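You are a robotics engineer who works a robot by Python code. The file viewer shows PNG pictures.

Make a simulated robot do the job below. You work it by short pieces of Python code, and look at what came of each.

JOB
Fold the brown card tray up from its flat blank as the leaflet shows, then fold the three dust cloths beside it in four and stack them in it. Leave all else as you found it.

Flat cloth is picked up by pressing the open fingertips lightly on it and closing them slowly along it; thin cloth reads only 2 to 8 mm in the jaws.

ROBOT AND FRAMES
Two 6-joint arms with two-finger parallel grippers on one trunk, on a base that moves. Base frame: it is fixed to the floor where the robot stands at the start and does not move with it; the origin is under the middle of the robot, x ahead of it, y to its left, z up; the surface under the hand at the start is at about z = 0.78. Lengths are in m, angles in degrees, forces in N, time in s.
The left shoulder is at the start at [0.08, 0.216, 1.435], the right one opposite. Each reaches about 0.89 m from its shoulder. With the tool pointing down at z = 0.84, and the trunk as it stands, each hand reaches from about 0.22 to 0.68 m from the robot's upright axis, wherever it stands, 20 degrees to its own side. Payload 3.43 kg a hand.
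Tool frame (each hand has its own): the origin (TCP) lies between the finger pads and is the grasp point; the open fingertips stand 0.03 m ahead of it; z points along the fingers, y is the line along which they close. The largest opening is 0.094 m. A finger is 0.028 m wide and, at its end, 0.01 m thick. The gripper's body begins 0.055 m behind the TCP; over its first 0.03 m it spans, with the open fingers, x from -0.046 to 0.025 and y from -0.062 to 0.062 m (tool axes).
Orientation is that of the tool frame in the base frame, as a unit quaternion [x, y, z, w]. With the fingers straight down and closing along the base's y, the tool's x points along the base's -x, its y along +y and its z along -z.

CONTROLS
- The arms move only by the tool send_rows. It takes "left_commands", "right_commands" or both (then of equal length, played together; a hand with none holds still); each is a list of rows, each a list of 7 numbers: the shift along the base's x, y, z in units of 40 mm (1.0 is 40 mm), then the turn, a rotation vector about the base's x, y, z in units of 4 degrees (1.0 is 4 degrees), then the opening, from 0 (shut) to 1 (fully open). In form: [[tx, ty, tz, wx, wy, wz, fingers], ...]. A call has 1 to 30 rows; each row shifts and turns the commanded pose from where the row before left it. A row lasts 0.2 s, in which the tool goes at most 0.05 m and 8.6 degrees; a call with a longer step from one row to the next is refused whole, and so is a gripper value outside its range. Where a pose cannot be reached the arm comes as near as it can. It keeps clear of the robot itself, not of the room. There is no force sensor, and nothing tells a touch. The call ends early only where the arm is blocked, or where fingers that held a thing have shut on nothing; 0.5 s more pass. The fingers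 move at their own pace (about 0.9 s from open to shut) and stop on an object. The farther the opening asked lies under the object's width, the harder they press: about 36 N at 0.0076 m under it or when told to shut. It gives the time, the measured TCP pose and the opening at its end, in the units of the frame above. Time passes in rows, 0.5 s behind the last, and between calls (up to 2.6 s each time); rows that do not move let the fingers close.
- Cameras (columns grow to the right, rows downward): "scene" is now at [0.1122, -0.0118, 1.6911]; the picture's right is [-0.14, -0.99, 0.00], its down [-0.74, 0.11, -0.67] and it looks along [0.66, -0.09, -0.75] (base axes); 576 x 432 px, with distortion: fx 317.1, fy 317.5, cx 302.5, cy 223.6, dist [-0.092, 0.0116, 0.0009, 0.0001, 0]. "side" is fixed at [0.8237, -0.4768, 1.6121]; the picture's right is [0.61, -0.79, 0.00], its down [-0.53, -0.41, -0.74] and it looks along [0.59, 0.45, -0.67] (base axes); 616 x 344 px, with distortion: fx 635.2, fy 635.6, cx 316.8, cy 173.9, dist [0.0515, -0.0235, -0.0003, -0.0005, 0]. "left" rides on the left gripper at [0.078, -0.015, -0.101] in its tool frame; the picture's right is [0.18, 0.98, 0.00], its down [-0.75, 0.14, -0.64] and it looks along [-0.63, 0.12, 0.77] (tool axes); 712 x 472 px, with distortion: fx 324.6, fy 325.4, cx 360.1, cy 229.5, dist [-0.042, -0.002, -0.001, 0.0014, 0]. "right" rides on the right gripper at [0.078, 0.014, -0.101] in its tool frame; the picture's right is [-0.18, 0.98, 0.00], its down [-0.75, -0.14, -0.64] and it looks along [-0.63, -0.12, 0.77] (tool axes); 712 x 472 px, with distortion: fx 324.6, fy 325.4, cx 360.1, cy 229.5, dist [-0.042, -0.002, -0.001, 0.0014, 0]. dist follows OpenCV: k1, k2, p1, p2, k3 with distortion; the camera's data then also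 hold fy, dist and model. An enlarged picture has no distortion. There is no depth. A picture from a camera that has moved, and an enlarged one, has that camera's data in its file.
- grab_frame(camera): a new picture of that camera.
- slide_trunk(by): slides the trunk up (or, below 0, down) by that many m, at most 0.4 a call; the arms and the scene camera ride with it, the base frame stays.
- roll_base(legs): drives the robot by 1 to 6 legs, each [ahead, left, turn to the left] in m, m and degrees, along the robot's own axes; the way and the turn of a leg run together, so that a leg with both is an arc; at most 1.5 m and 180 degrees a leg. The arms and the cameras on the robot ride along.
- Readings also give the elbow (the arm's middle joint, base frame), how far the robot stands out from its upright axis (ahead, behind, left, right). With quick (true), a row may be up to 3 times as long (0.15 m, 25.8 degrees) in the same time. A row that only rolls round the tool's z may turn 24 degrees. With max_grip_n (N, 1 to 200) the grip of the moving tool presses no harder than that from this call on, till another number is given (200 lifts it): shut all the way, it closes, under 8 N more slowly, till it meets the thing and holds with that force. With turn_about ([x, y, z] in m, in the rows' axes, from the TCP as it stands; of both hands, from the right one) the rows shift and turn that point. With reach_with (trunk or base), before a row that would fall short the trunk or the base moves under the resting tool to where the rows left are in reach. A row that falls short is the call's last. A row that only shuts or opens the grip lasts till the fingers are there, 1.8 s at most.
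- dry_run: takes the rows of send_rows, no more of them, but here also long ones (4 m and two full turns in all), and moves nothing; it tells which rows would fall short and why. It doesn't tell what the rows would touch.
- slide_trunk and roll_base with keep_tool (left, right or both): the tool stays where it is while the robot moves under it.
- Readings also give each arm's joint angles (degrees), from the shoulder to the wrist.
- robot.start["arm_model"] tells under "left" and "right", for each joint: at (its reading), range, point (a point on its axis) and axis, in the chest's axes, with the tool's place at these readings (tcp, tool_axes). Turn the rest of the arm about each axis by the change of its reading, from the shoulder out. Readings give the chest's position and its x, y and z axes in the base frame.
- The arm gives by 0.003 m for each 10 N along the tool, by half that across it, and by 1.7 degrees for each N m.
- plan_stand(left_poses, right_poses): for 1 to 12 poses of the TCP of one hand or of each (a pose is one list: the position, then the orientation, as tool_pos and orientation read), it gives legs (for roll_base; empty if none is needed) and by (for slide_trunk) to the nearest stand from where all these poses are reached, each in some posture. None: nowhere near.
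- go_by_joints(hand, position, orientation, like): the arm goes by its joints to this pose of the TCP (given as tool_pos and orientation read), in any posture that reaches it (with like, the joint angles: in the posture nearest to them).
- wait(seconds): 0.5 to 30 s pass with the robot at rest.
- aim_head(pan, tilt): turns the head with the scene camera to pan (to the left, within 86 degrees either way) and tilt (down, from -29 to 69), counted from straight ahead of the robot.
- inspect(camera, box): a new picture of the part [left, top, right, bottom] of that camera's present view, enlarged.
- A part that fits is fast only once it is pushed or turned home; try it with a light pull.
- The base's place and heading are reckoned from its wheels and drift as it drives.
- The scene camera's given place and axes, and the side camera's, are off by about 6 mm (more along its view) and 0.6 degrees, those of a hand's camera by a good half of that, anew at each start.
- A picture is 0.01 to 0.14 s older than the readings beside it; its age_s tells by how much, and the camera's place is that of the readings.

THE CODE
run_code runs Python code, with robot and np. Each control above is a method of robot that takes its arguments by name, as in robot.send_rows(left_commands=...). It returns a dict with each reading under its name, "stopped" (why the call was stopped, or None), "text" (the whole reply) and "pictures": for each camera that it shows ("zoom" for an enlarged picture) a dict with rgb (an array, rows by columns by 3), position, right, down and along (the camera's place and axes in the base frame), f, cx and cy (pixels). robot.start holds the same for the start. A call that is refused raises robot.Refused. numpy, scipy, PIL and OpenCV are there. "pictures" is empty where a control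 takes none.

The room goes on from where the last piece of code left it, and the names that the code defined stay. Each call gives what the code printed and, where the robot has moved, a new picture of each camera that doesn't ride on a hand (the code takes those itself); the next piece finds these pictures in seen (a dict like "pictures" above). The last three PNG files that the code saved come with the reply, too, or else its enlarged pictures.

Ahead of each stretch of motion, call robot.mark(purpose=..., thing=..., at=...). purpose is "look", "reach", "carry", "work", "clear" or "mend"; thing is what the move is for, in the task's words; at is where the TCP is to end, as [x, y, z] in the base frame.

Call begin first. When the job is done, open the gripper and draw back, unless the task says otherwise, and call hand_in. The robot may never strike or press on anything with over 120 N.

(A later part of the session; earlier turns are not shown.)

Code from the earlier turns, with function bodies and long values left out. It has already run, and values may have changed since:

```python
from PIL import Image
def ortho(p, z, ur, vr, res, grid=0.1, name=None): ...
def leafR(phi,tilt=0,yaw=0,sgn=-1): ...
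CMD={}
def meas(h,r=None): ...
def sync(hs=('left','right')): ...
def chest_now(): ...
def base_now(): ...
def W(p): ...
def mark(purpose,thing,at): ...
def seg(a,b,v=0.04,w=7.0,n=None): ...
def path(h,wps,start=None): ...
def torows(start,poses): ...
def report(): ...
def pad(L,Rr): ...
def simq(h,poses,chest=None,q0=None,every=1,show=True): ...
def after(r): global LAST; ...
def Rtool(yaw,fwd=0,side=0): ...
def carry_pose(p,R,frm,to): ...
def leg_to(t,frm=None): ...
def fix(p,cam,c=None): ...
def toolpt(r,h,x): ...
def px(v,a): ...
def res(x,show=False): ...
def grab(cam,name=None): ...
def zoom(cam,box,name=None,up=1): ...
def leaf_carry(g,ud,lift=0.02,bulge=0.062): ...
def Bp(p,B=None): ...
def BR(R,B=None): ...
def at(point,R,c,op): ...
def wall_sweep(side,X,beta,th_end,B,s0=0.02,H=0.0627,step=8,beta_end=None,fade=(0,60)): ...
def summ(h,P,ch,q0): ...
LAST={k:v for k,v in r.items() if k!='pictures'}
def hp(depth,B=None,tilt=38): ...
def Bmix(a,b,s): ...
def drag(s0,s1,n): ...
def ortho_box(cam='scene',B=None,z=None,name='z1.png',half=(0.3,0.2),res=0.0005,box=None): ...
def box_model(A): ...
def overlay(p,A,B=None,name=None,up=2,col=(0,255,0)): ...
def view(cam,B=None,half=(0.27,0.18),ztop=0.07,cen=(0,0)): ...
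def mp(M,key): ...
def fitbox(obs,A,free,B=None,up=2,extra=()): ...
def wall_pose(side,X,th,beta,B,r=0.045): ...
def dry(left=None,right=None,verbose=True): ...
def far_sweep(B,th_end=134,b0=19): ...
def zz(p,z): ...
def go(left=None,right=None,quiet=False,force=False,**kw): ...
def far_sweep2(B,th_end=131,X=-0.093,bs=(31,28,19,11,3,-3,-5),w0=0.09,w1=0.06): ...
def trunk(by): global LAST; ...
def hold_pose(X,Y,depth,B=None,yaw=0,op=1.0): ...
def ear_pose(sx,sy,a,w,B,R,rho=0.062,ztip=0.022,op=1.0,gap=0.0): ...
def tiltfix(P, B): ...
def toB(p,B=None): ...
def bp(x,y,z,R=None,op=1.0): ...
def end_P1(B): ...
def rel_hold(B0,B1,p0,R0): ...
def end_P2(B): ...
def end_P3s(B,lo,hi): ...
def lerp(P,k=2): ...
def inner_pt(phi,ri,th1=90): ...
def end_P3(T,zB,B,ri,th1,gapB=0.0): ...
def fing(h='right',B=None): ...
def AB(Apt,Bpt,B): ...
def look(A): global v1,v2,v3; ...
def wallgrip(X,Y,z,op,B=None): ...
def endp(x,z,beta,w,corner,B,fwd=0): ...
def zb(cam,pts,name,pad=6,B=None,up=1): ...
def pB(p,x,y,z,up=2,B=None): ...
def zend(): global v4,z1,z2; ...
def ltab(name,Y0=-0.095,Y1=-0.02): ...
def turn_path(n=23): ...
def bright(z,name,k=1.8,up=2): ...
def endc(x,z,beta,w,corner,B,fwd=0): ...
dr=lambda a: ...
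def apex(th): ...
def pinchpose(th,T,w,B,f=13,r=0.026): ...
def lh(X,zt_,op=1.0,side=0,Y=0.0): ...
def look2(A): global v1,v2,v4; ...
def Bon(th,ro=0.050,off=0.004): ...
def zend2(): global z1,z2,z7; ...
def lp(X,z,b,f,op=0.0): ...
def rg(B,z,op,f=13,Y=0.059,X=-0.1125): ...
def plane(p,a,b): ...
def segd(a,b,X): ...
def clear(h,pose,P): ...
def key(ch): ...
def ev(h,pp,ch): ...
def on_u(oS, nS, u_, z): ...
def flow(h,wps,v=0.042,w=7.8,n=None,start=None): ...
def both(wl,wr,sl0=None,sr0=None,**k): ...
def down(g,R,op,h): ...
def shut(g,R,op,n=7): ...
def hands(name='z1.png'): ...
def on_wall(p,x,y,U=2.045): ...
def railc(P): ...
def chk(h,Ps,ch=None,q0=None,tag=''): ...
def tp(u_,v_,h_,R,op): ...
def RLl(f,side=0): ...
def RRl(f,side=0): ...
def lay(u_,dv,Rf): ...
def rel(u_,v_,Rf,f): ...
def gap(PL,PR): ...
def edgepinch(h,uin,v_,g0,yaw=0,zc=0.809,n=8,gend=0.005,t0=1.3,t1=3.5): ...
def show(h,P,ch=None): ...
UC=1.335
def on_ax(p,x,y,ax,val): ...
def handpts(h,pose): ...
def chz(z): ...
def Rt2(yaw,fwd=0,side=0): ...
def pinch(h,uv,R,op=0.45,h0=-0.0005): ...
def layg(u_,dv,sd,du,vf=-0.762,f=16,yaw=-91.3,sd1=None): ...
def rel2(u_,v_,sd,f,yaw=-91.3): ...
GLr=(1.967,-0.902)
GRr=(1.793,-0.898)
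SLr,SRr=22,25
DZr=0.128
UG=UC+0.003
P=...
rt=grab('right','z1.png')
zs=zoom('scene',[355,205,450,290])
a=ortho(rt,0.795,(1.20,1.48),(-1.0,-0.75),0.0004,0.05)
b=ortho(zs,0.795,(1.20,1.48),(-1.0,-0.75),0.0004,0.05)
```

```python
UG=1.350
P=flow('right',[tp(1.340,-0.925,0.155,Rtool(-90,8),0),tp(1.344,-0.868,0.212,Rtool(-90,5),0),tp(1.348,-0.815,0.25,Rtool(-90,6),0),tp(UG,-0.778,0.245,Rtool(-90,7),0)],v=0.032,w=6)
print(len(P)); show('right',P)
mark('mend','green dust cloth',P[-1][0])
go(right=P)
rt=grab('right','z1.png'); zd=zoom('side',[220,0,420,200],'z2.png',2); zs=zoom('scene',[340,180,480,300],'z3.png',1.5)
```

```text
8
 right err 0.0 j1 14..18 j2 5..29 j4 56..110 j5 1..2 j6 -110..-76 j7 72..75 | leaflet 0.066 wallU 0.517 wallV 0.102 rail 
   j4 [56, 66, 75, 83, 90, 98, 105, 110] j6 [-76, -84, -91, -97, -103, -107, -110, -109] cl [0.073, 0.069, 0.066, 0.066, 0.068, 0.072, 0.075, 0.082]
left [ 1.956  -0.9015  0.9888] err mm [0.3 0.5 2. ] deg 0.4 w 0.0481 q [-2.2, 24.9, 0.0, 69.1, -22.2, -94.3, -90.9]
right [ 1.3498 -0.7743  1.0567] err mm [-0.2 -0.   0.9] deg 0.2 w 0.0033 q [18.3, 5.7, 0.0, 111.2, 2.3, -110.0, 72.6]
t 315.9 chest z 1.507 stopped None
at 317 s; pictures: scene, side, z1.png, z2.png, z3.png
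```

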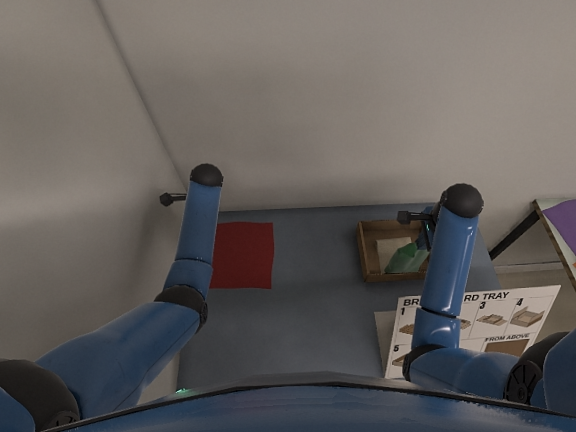

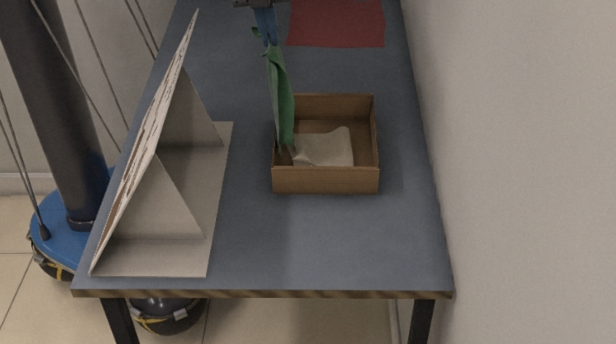

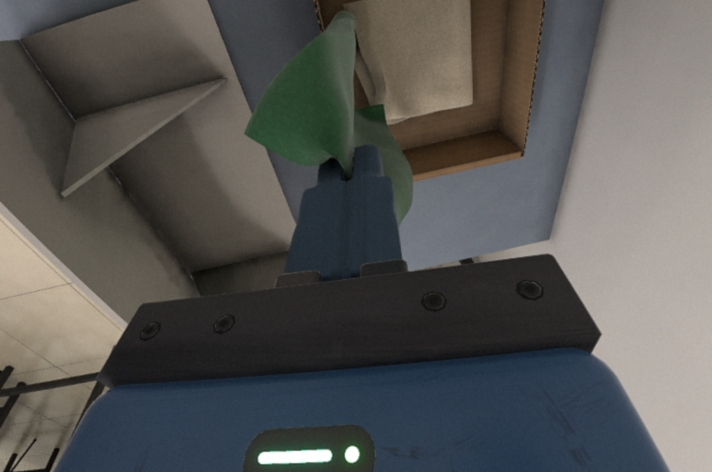

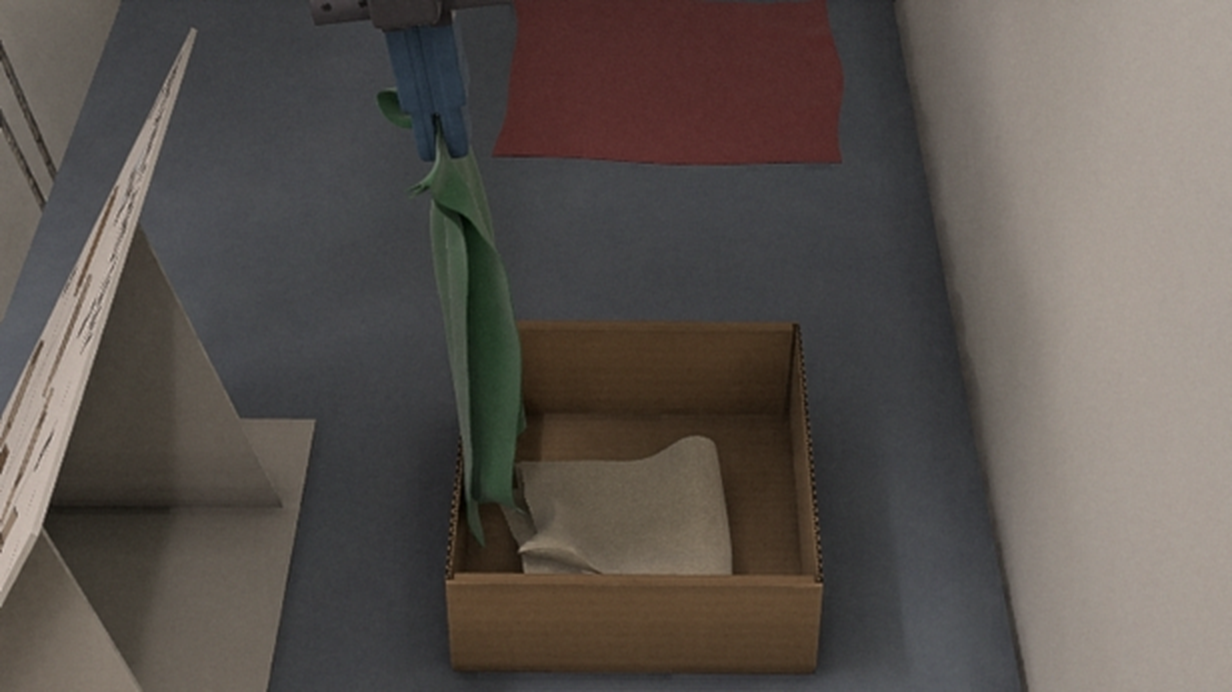

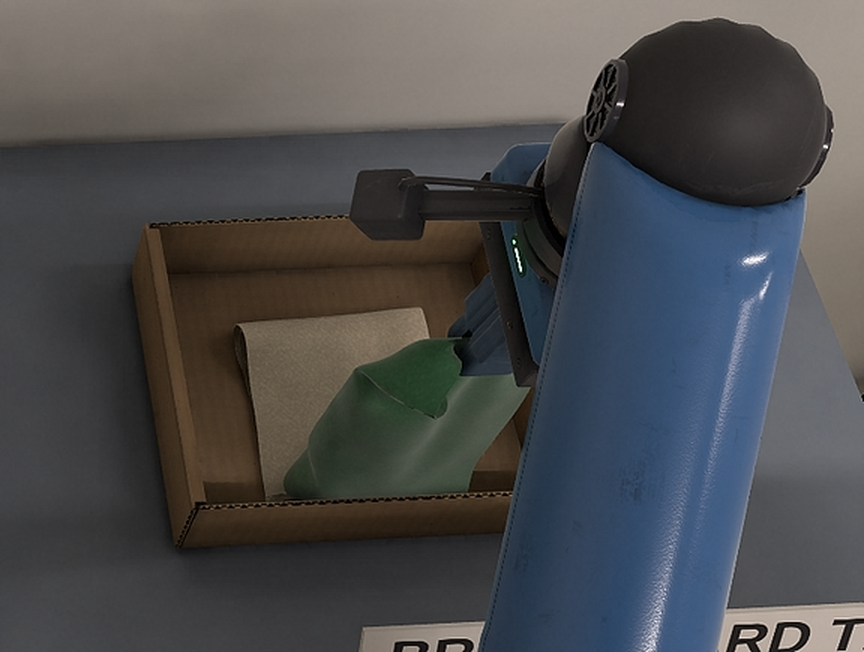

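```python
P=flow('right',[tp(UG,-0.780,0.218,Rtool(-90,5),0),tp(UG,-0.797,0.203,Rtool(-90,3),0),tp(UG,-0.84,0.187,Rtool(-90,1),0),tp(UG,-0.885,0.162,Rtool(-90,1),0),tp(UG,-0.93,0.133,Rtool(-90,6),0),tp(UG,-0.96,0.112,Rtool(-90,12),0)],v=0.021,w=5)
print(len(P)); show('right',P)
mark('work','green dust cloth',[UG,-0.85,0.84])
go(right=P)
rt=grab('right','z1.png'); zd=zoom('side',[260,70,390,185],'z2.png',2); zs=zoom('scene',[355,205,450,290])
a=ortho(rt,0.795,(1.20,1.48),(-1.0,-0.75),0.0004,0.05); b=ortho(zs,0.795,(1.20,1.48),(-1.0,-0.75),0.0004,0.05); Image.fromarray(np.hstack([a,b])).save('z3.png')
```

```text
12
 right err 0.0 j1 12..18 j2 5..32 j4 46..107 j5 0..2 j6 -107..-67 j7 72..76 | leaflet 0.055 wallU 0.517 wallV 0.087 rail 
   j4 [107, 102, 96, 91, 85, 80, 74, 68, 63, 57, 52, 46] j6 [-107, -105, -104, -103, -101, -98, -95, -91, -86, -81, -74, -67] cl [0.076, 0.067, 0.059, 0.055, 0.055, 0.056, 0.06, 0.065, 0.068, 0.073, 0.076, 0.079]
left [ 1.956  -0.9014  0.9889] err mm [0.3 0.6 2.1] deg 0.4 w 0.0481 q [-2.2, 24.9, 0.0, 69.1, -22.2, -94.3, -90.9]
right [ 1.3495 -0.9535  0.9229] err mm [-0.5  0.3  0.6] deg 0.1 w 0.0033 q [12.9, 32.2, 0.0, 46.9, 3.1, -67.4, 76.0]
t 320.1 chest z 1.507 stopped None
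at 320 s; pictures: scene, side, z1.png, z2.png, z3.png
```

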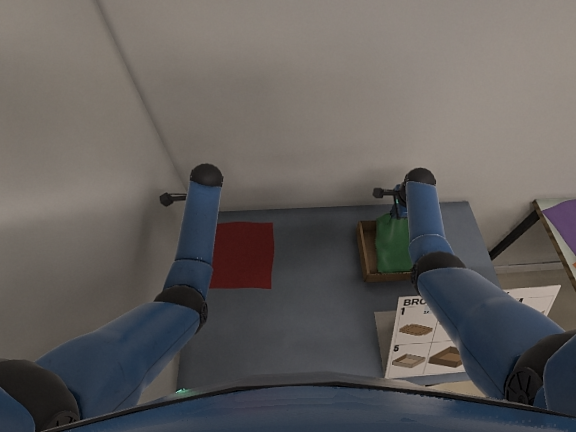

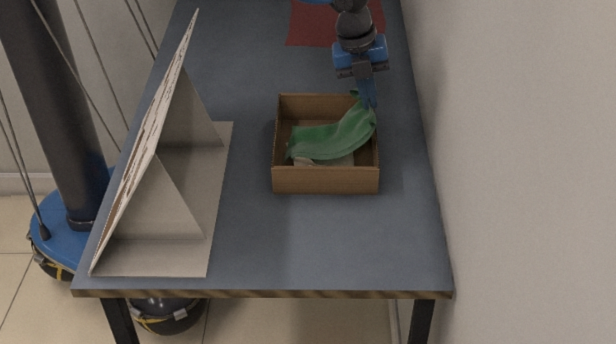

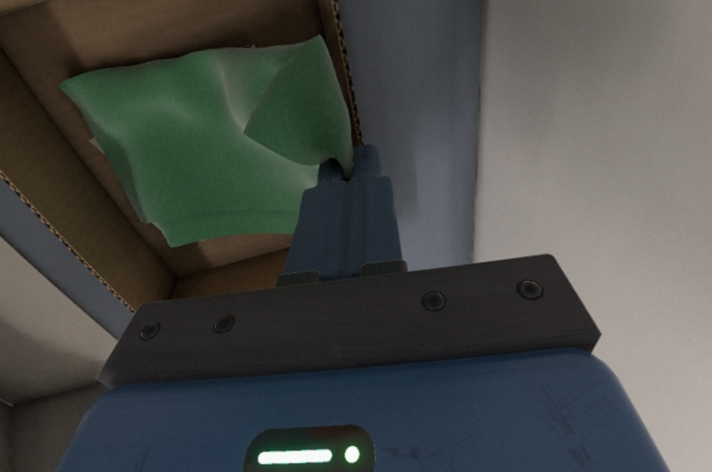

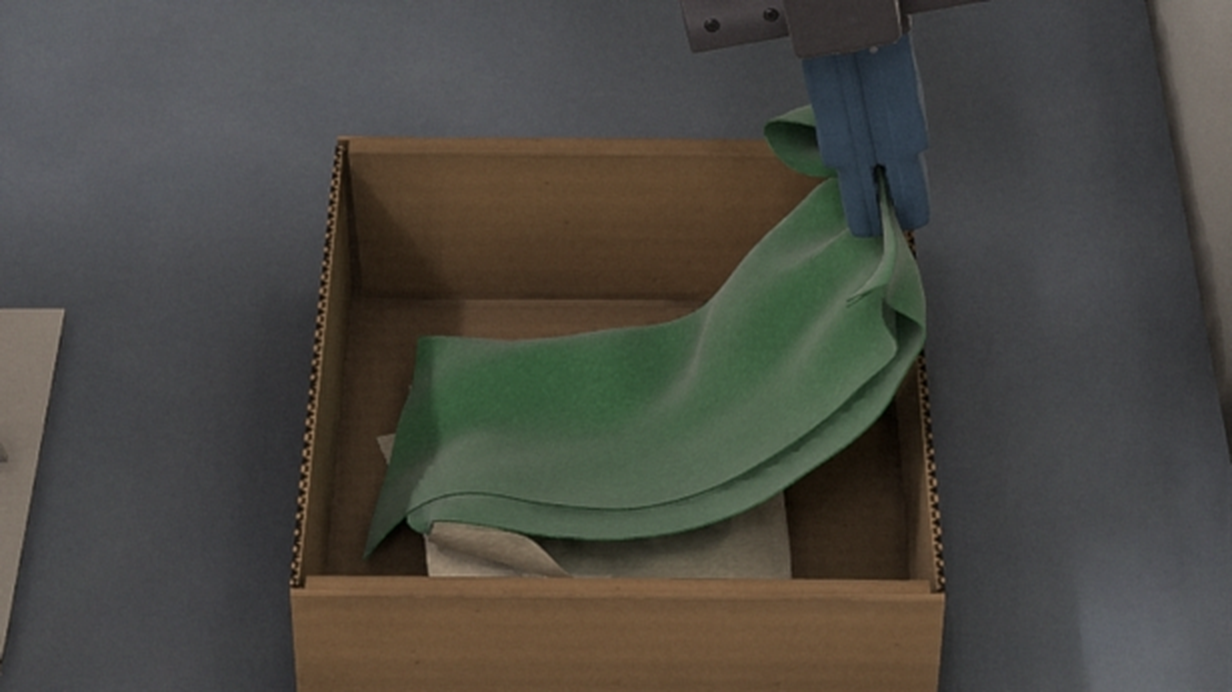

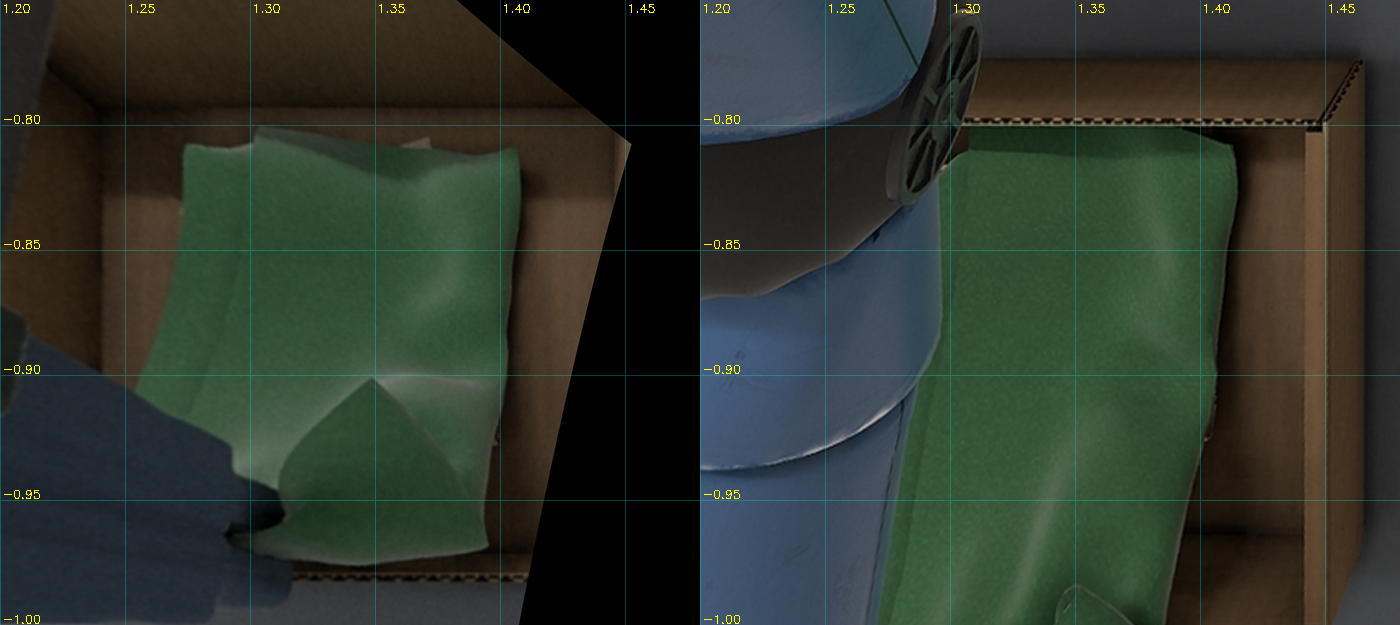

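```python
P=flow('right',[tp(UG,-0.925,0.098,Rtool(-90,5),0),tp(UG,-0.878,0.09,Rtool(-90,-2),0),tp(UG,-0.838,0.072,Rtool(-90,-7),0),tp(UG,-0.836,0.05,Rtool(-90,-7),0),tp(UG,-0.845,0.032,Rtool(-90,-4),0)],v=0.02,w=5)
n1=len(P)
P+=[tp(UG,-0.841,0.031,Rtool(-90,-5),0.15),tp(UG,-0.835,0.031,Rtool(-90,-6),0.3),tp(UG,-0.830,0.031,Rtool(-90,-7),0.4),tp(UG,-0.828,0.031,Rtool(-90,-8),0.4)]
print(len(P)); show('right',P)
go(right=P[:n1])
rt=grab('right','z1.png'); zd=zoom('side',[260,90,390,185],'z2.png',2); zs=zoom('scene',[355,205,450,290],'z3.png',1.5)
```

```text
13
 right err 0.0 j1 12..14 j2 24..32 j4 38..54 j5 -2..1 j6 -83..-69 j7 76..76 | leaflet 0.031 wallU 0.517 wallV 0.099 rail 
   j4 [45, 46, 48, 50, 52, 54, 50, 44, 39, 38, 39, 39, 38] j6 [-69, -73, -76, -79, -82, -83, -82, -77, -71, -71, -72, -73, -74] cl [0.075, 0.071, 0.063, 0.055, 0.046, 0.038, 0.034, 0.033, 0.034, 0.034, 0.032, 0.031, 0.034]
left [ 1.956  -0.9014  0.9888] err mm [0.2 0.6 2. ] deg 0.4 w 0.0481 q [-2.2, 24.9, 0.0, 69.1, -22.2, -94.3, -90.9]
right [ 1.3503 -0.8465  0.8434] err mm [0.3 0.6 0.5] deg 0.3 w 0.0033 q [14.2, 27.7, 0.0, 39.9, -0.8, -71.6, 76.0]
t 322.6 chest z 1.507 stopped None
at 323 s; pictures: scene, side, z1.png, z2.png, z3.png
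```

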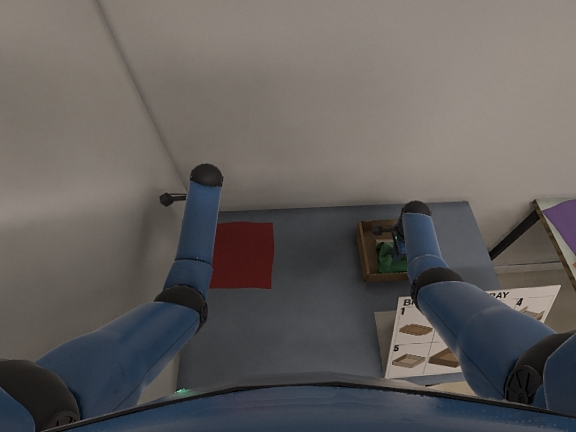

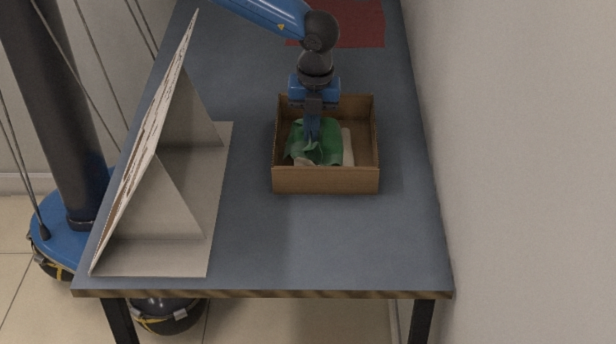

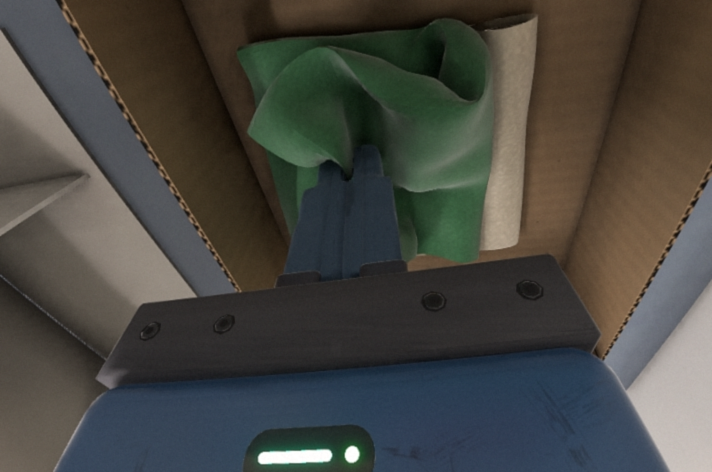

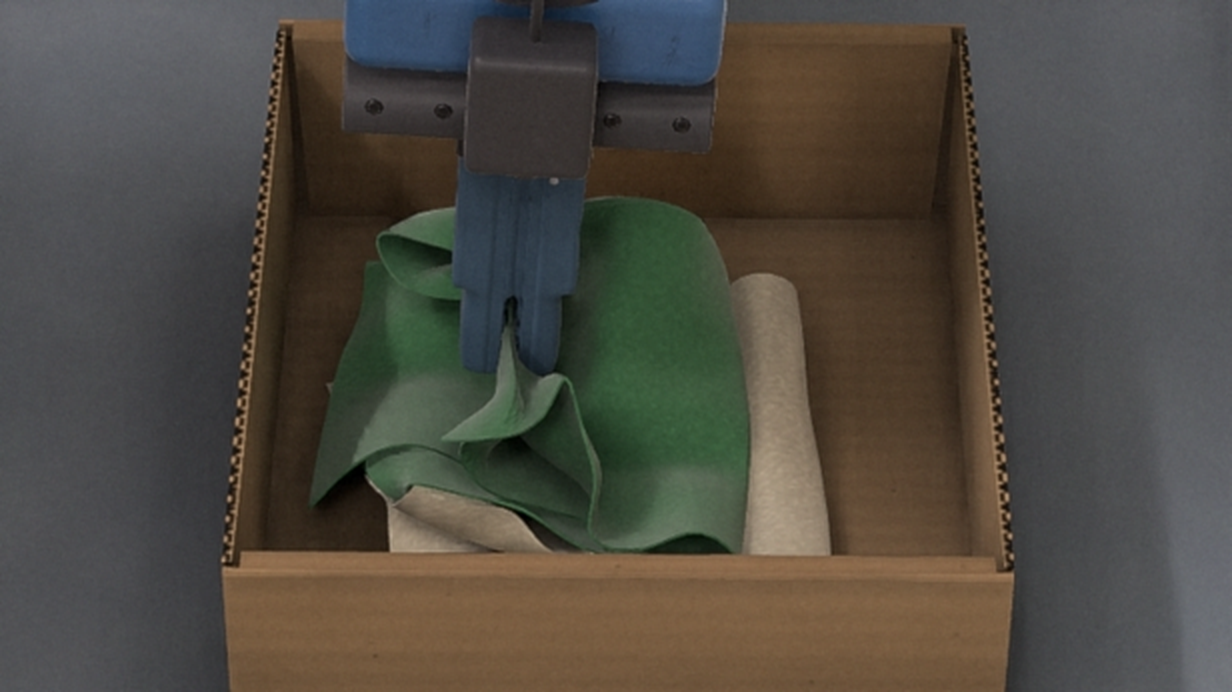

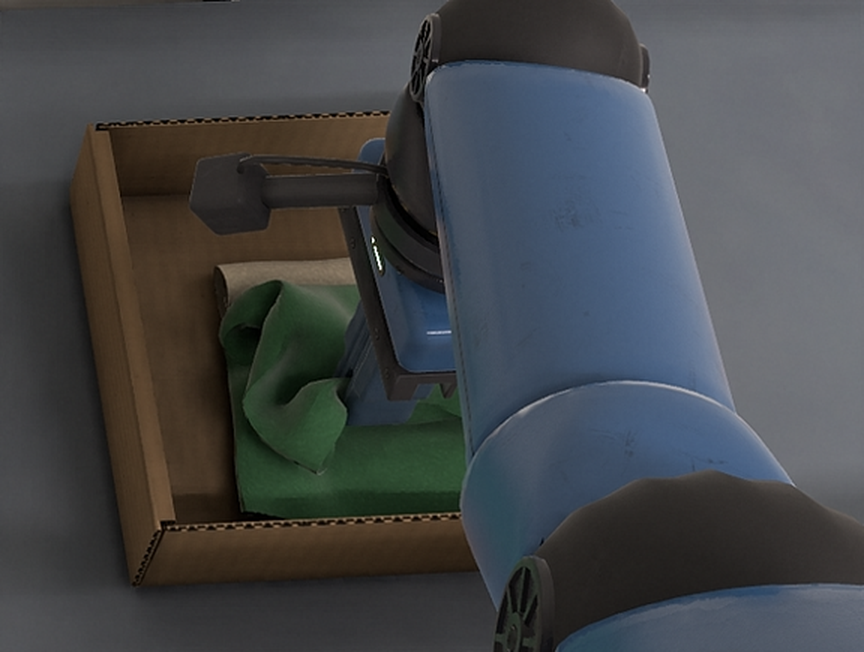

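```python
P=flow('right',[tp(UG,-0.834,0.041,Rtool(-90,-7),0),tp(UG,-0.820,0.042,Rtool(-90,-11),0),tp(UG,-0.824,0.031,Rtool(-90,-9),0)],v=0.012,w=5)
n1=len(P)
P+=[tp(UG,-0.823,0.031,Rtool(-90,-9),0.14),tp(UG,-0.821,0.031,Rtool(-90,-10),0.27),tp(UG,-0.820,0.032,Rtool(-90,-10),0.3),tp(UG,-0.820,0.036,Rtool(-90,-10),0.3),tp(UG,-0.824,0.06,Rtool(-90,-8),0.3),tp(UG+0.008,-0.835,0.09,Rtool(-90,-5),0.35),tp(UG+0.025,-0.85,0.115,Rtool(-90,-2),0.45)]
print(len(P)); show('right',P)
go(right=P[:n1],quiet=True)
mark('clear','green dust cloth',P[-1][0])
go(right=P[n1:])
rt=grab('right','z1.png'); zd=zoom('side',[260,90,390,185],'z2.png',2); zs=zoom('scene',[355,205,450,290])
a=ortho(rt,0.805,(1.20,1.48),(-1.0,-0.75),0.0004,0.05); b=ortho(zs,0.805,(1.20,1.48),(-1.0,-0.75),0.0004,0.05); Image.fromarray(np.hstack([a,b])).save('z3.png')
```

```text
11
 right err 0.0 j1 11..14 j2 19..28 j4 36..68 j5 -2..0 j6 -90..-74 j7 76..78 | leaflet 0.028 wallU 0.517 wallV 0.173 rail 
   j4 [41, 42, 41, 37, 38, 36, 37, 39, 51, 62, 68] j6 [-74, -77, -78, -74, -75, -75, -76, -77, -83, -87, -90] cl [0.033, 0.033, 0.033, 0.034, 0.033, 0.035, 0.034, 0.033, 0.028, 0.03, 0.036]
left [ 1.9565 -0.9014  0.9887] err mm [0.7 0.6 1.9] deg 0.4 w 0.0481 q [-2.2, 24.9, 0.0, 69.1, -22.2, -94.3, -90.9]
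right [ 1.3753 -0.8507  0.9274] err mm [0.3 0.4 1.4] deg 0.2 w 0.0425 q [11.3, 19.3, 0.0, 69.3, -0.4, -90.3, 78.6]
t 326.1 chest z 1.507 stopped None
at 326 s; pictures: scene, side, z1.png, z2.png, z3.png
```

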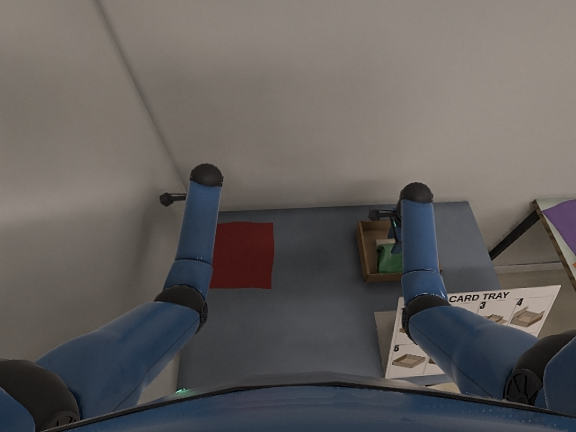

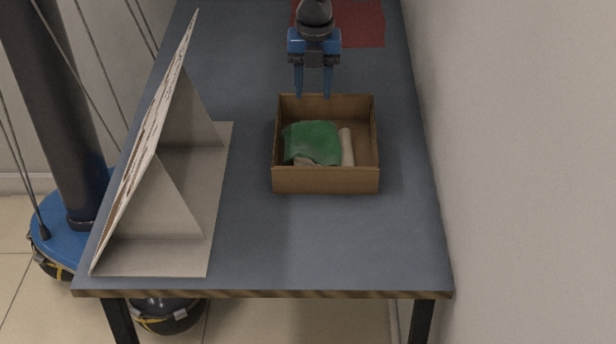

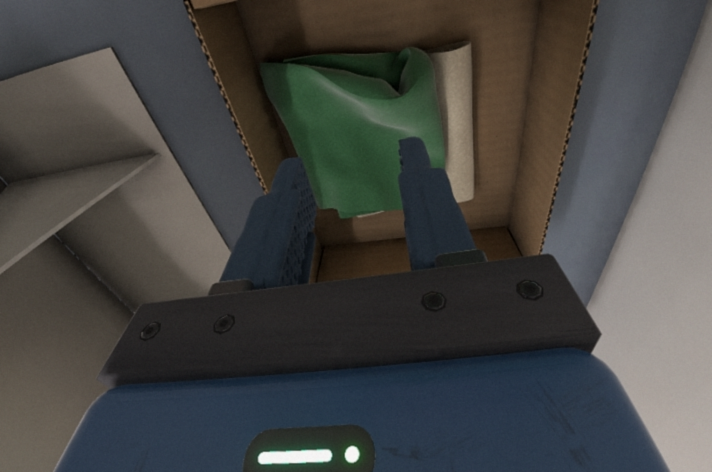

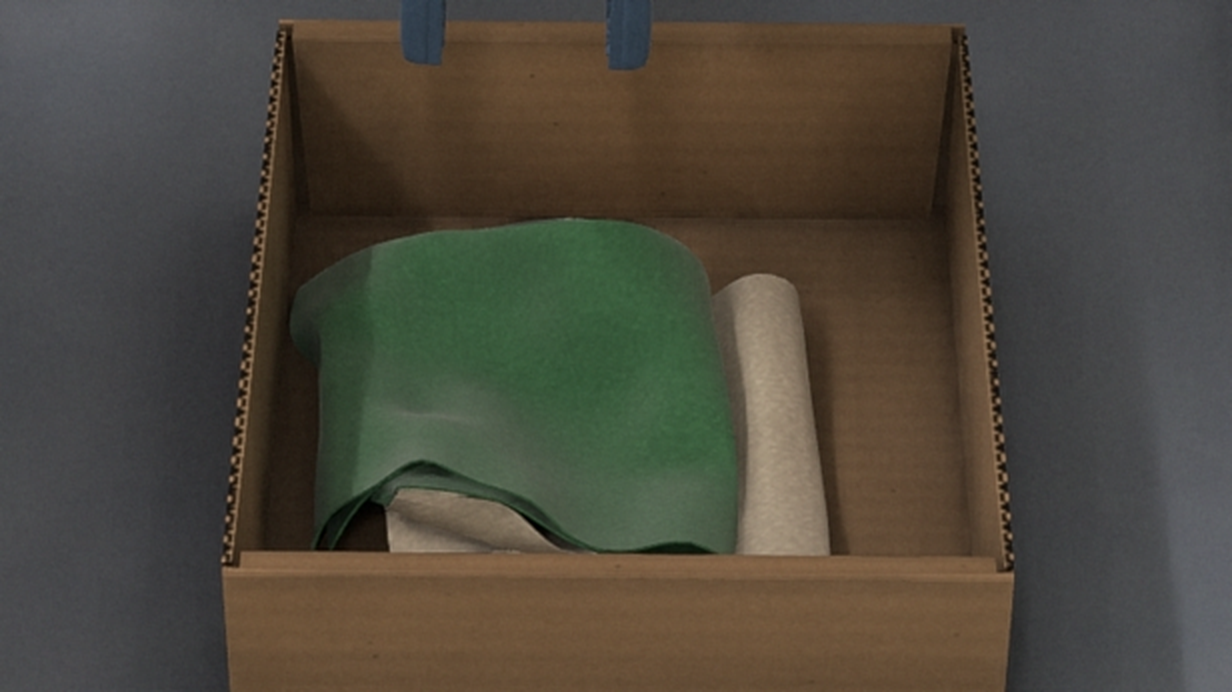

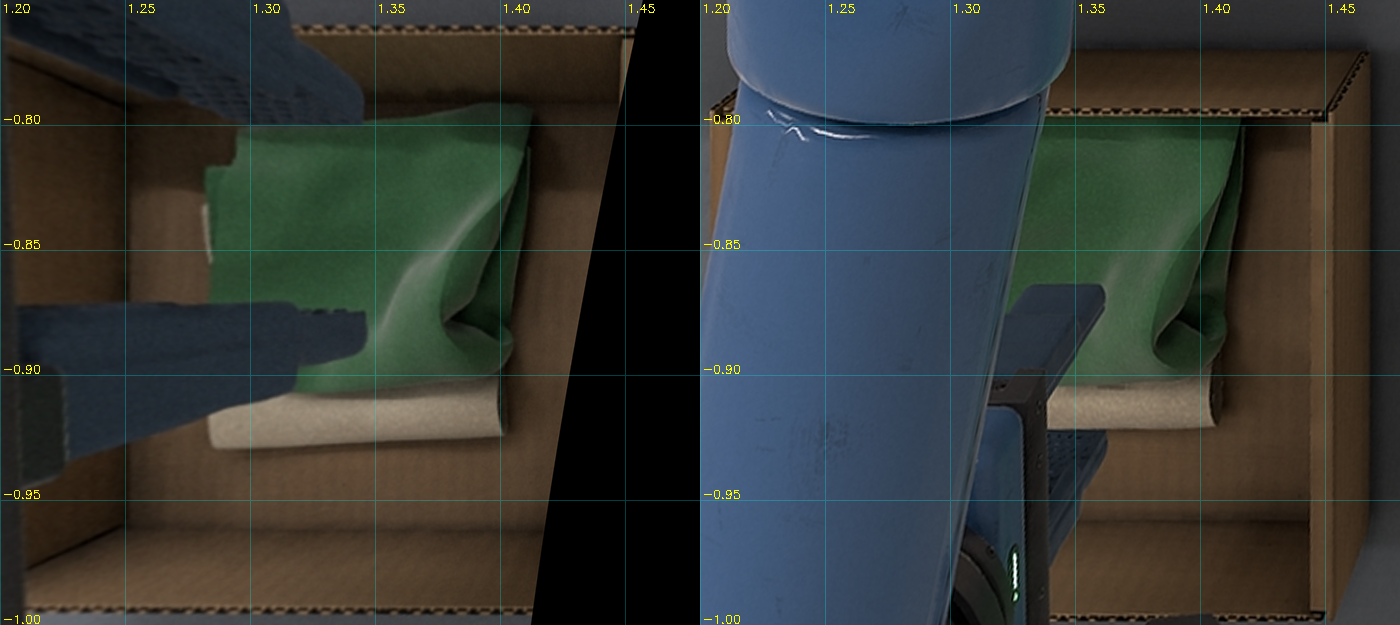

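```python
R_=Rtool(-90,0)
P=flow('right',[tp(1.385,-0.866,0.06,R_,0.33),tp(1.388,-0.868,0.03,R_,0.3)],v=0.03)+[tp(1.390,-0.868,0.017,Rtool(-90,2),0.3),tp(1.391,-0.868,0.011,Rtool(-90,2),0.3),tp(1.391,-0.868,0.011,Rtool(-90,2),0.3)]
n1=len(P)
P+=flow('right',[tp(1.391,-0.868,0.045,R_,0.3),tp(1.405,-0.87,0.11,R_,0.4)],v=0.035,start=P[-1])
show('right',P)
mark('work','green dust cloth',P[n1-1][0])
go(right=P)
rt=grab('right','z1.png'); zd=zoom('side',[260,90,390,185],'z2.png',2); zs=zoom('scene',[355,205,450,290])
a=ortho(rt,0.805,(1.20,1.48),(-1.0,-0.75),0.0004,0.05); b=ortho(zs,0.805,(1.20,1.48),(-1.0,-0.75),0.0004,0.05); Image.fromarray(np.hstack([a,b])).save('z3.png')
```

```text
right err 0.0 j1 7..10 j2 21..29 j4 32..65 j5 0..0 j6 -86..-60 j7 79..82 | leaflet 0.029 wallU 0.517 wallV 0.158 rail 
   j4 [60, 51, 39, 36, 32, 32, 45, 56, 65] j6 [-83, -75, -66, -62, -60, -60, -71, -79, -86] cl [0.033, 0.03, 0.034, 0.029, 0.032, 0.032, 0.031, 0.033, 0.039]
left [ 1.9558 -0.9015  0.989 ] err mm [-0.   0.5  2.2] deg 0.4 w 0.0481 q [-2.2, 24.9, 0.0, 69.1, -22.2, -94.3, -90.9]
right [ 1.4044 -0.8696  0.9221] err mm [-0.6  0.4  1.1] deg 0.2 w 0.0374 q [7.5, 20.8, 0.0, 66.1, 0.0, -86.9, 82.5]
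t 328.5 chest z 1.507 stopped None
at 329 s; pictures: scene, side, z1.png, z2.png, z3.png
```

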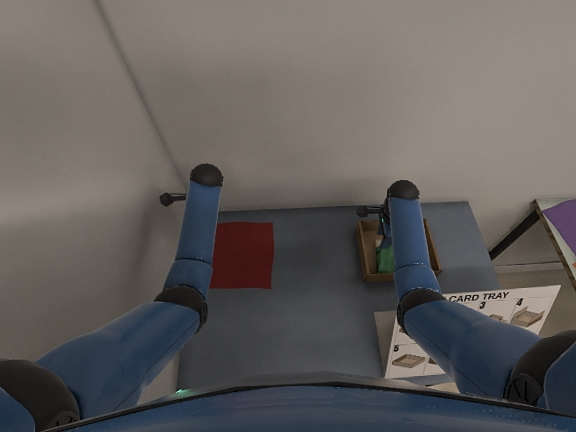

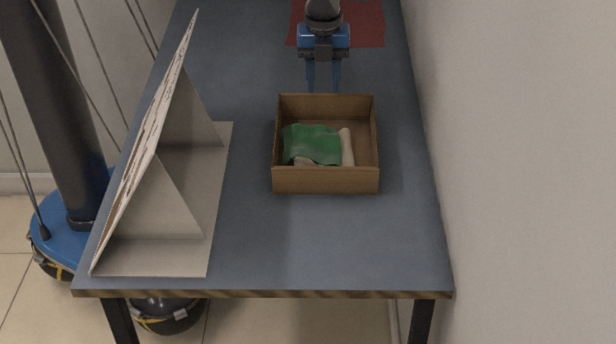

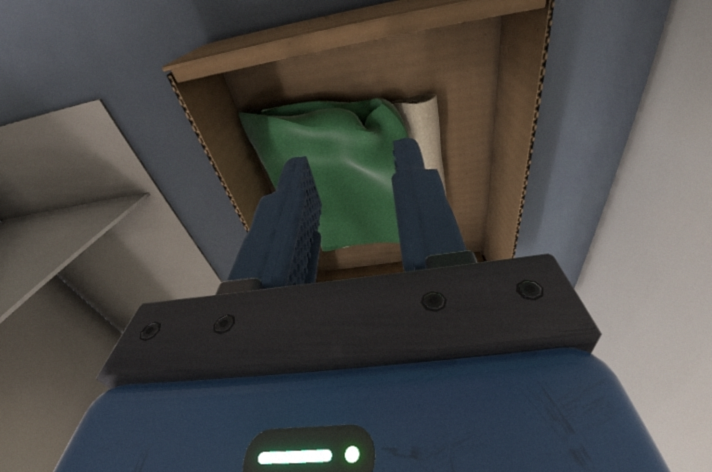

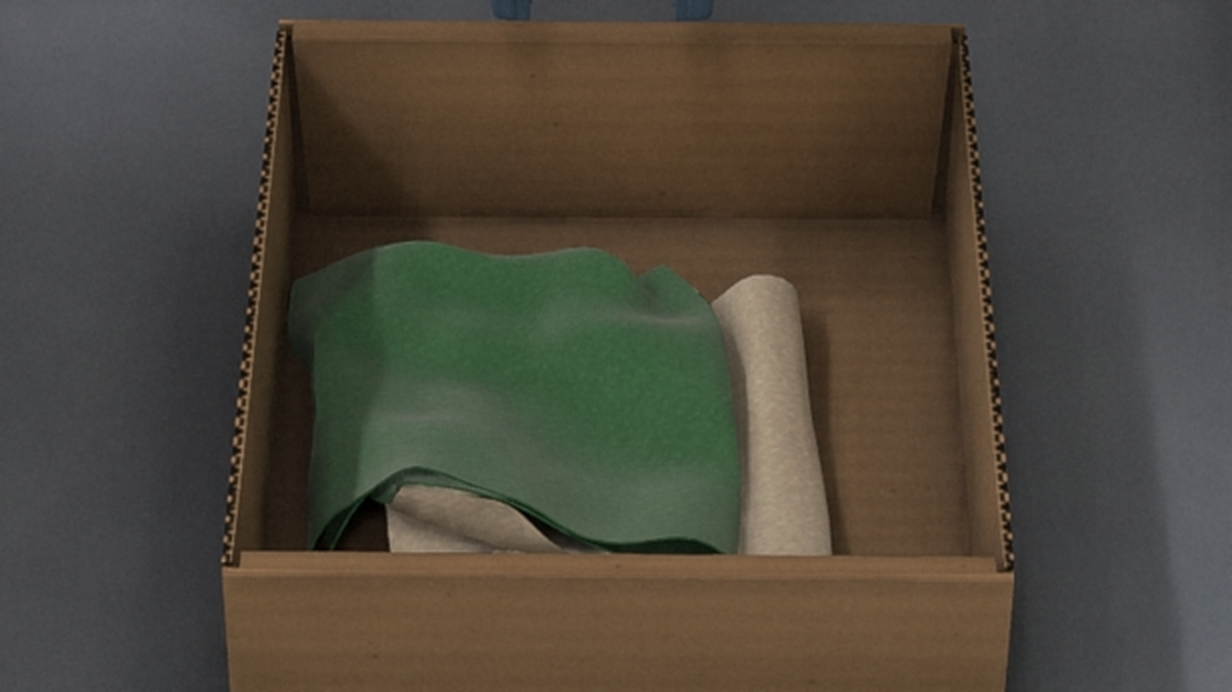

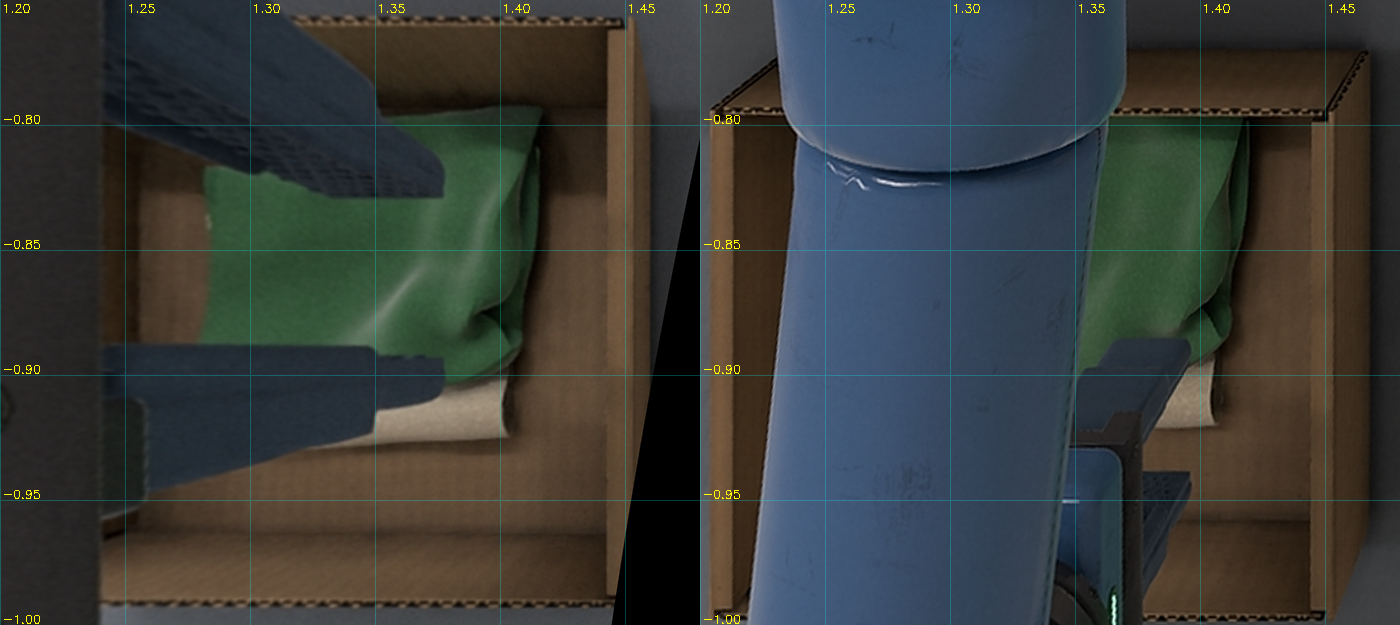

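```python
PR=flow('right',[tp(1.55,-0.885,0.16,Rt2(-91,0,8),0.5),tp(*GRr,0.05+DZr,Rt2(-91.3,0,SRr),0.52)],v=0.044)
show('right',PR); print(gap([CMD['left']],PR))
o=chk('left',[tp(*GLr,0.05,Rt2(-91.3,0,SLr),0.5),tp(*GLr,0.003,Rt2(-91.3,0,SLr),0.5)],chz(1.507-DZr))
mark('reach','red dust cloth',tp(*GRr,0.003,Rt2(-91.3,0,SRr),0)[0])
go(right=PR,quiet=True)
trunk(-DZr)
lf,rt=hands('z1.png')
a=ortho(lf,0.781,(1.70,2.08),(-1.10,-0.72),0.0006,0.05); b=ortho(rt,0.781,(1.70,2.08),(-1.10,-0.72),0.0006,0.05)
Image.fromarray(np.hstack([a,b])).save('z2.png'); print(LAST['chest axes'])
```

```text
right err 0.0 j1 -24..3 j2 20..34 j4 51..72 j5 2..23 j6 -93..-76 j7 86..111 | leaflet 0.044 wallU 0.220 wallV 0.129 rail 
   j4 [68, 71, 72, 71, 69, 66, 62, 57, 51] j6 [-90, -92, -93, -92, -91, -88, -85, -81, -76] cl [0.044, 0.052, 0.063, 0.074, 0.087, 0.101, 0.118, 0.136, 0.158]
0.02830277302379141
 left err 0.0 j1 -2..-2 j2 25..26 j4 57..68 j5 -22..-22 j6 -93..-85 j7 -90..-87 | leaflet 0.384 wallU 0.036 wallV 0.125 rail [0.127 0.132]
left [ 1.9561 -0.9013  0.8615] err mm [0.3 0.7 2.7] deg 0.4 w 0.0481 q [-2.2, 24.9, 0.0, 69.1, -22.2, -94.4, -91.0]
right [ 1.7803 -0.8977  0.8596] err mm [0.  0.3 1.4] deg 0.1 w 0.0485 q [-24.2, 34.7, 0.0, 51.8, 23.3, -76.8, 112.1]
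t 333.0 chest z 1.3788 stopped None
[[0.6011, -0.7992, 0.0], [0.7992, 0.6011, 0.0], [0.0, 0.0, 1.0]]
at 333 s; pictures: scene, side, z1.png, z2.png
```

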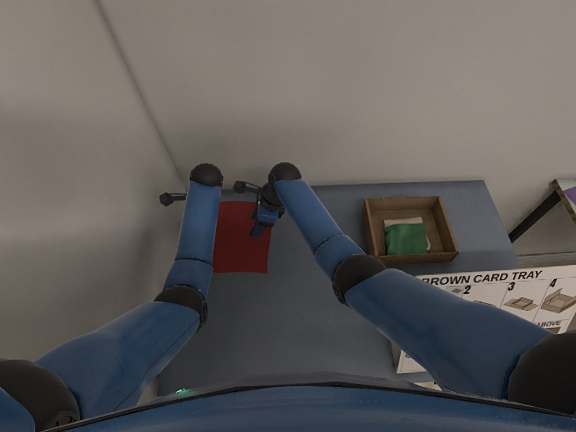

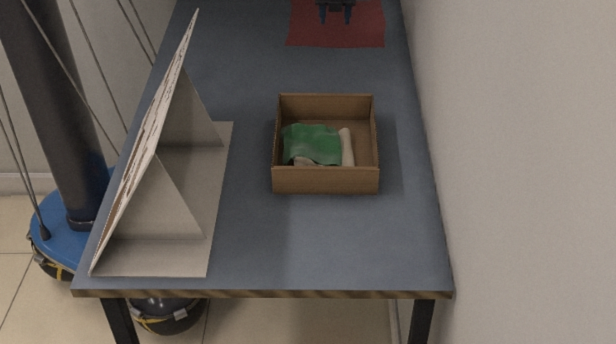

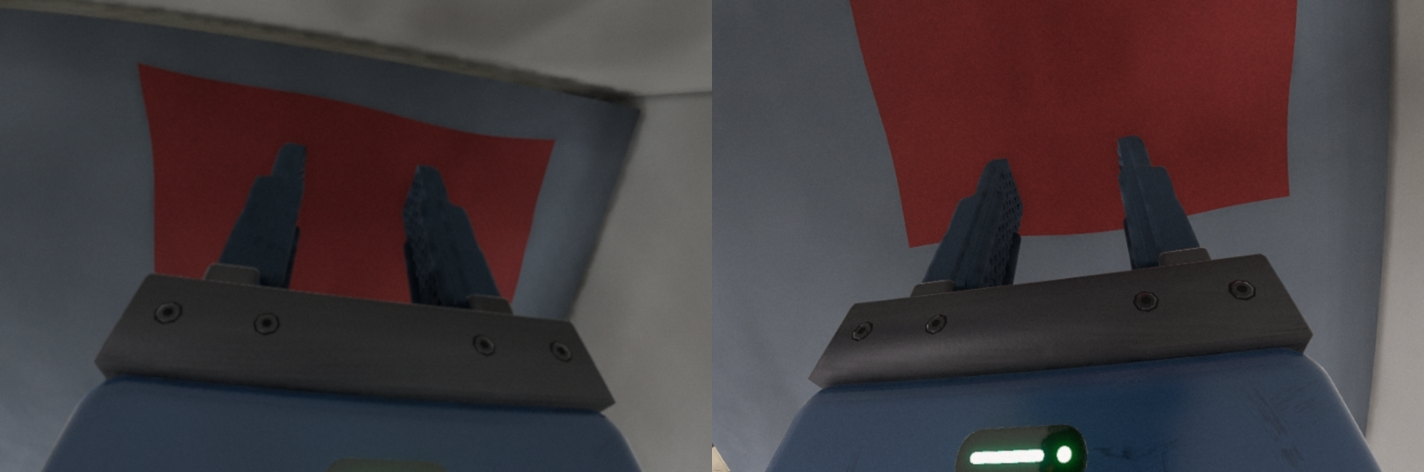

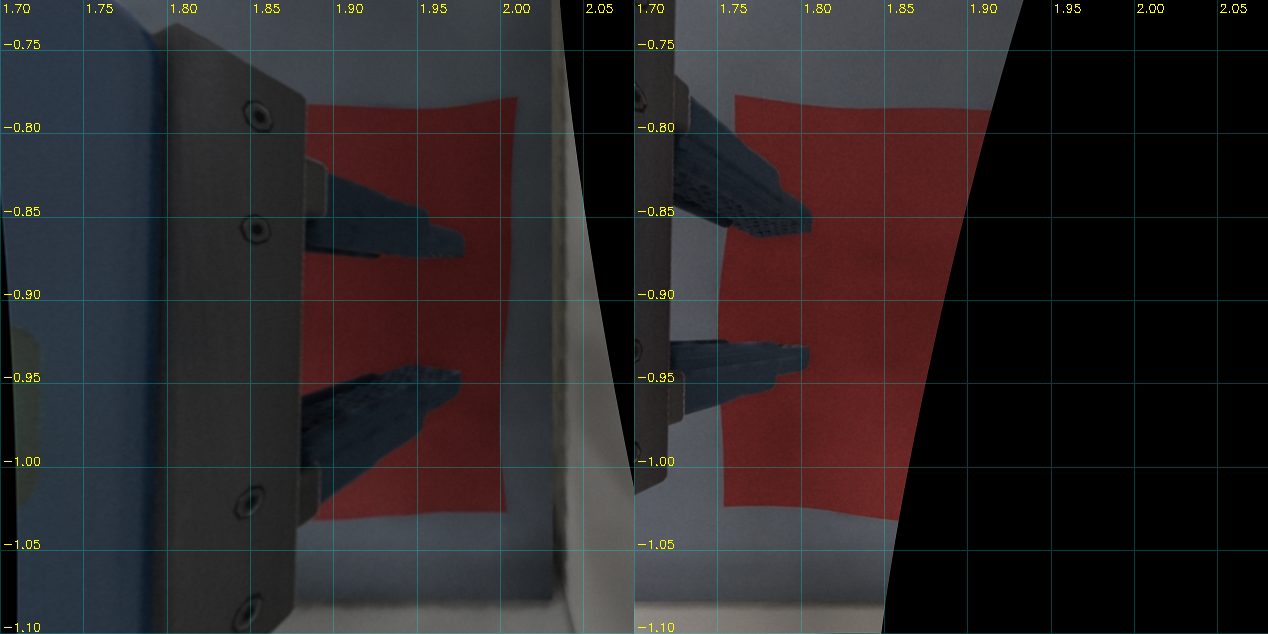

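```python
GLr=(1.967,-0.9035); GRr=(1.793,-0.9003)
PL=pinch('left',GLr,Rt2(-91.3,0,SLr),0.52,-0.0003); PR=pinch('right',GRr,Rt2(-91.3,0,SRr),0.52,0.0013); print(len(PL),len(PR))
chk('left',PL); chk('right',PR)
go(PL,PR)
hands('z1.png')
a=zoom('left',[280,80,460,200]); b=zoom('right',[260,70,440,190]); Image.fromarray(np.hstack([a['rgb'],b['rgb']])).save('z2.png')
```

```text
11 11
 left err 0.0 j1 -2..-2 j2 26..27 j4 55..61 j5 -22..-21 j6 -88..-84 j7 -88..-86 | leaflet 0.384 wallU 0.036 wallV 0.124 rail [0.13  0.132 0.133 0.133 0.133 0.133 0.133 0.133 0.133 0.133 0.133]
 right err 0.0 j1 -24..-24 j2 37..40 j4 32..41 j5 24..25 j6 -69..-64 j7 105..108 | leaflet 0.083 wallU 0.220 wallV 0.127 rail 
left [ 1.9554 -0.9034  0.8139] err mm [-0.4  0.1  5.4] deg 0.4 w 0.0019 q [-2.3, 26.7, 0.0, 57.5, -22.2, -85.3, -86.9]
right [ 1.7804 -0.9008  0.814 ] err mm [ 0.1 -0.5  4.5] deg 0.2 w 0.0019 q [-24.1, 39.7, 0.0, 34.0, 25.1, -65.1, 106.6]
t 338.6 chest z 1.3787 stopped None
at 339 s; pictures: scene, side, z1.png, z2.png
```

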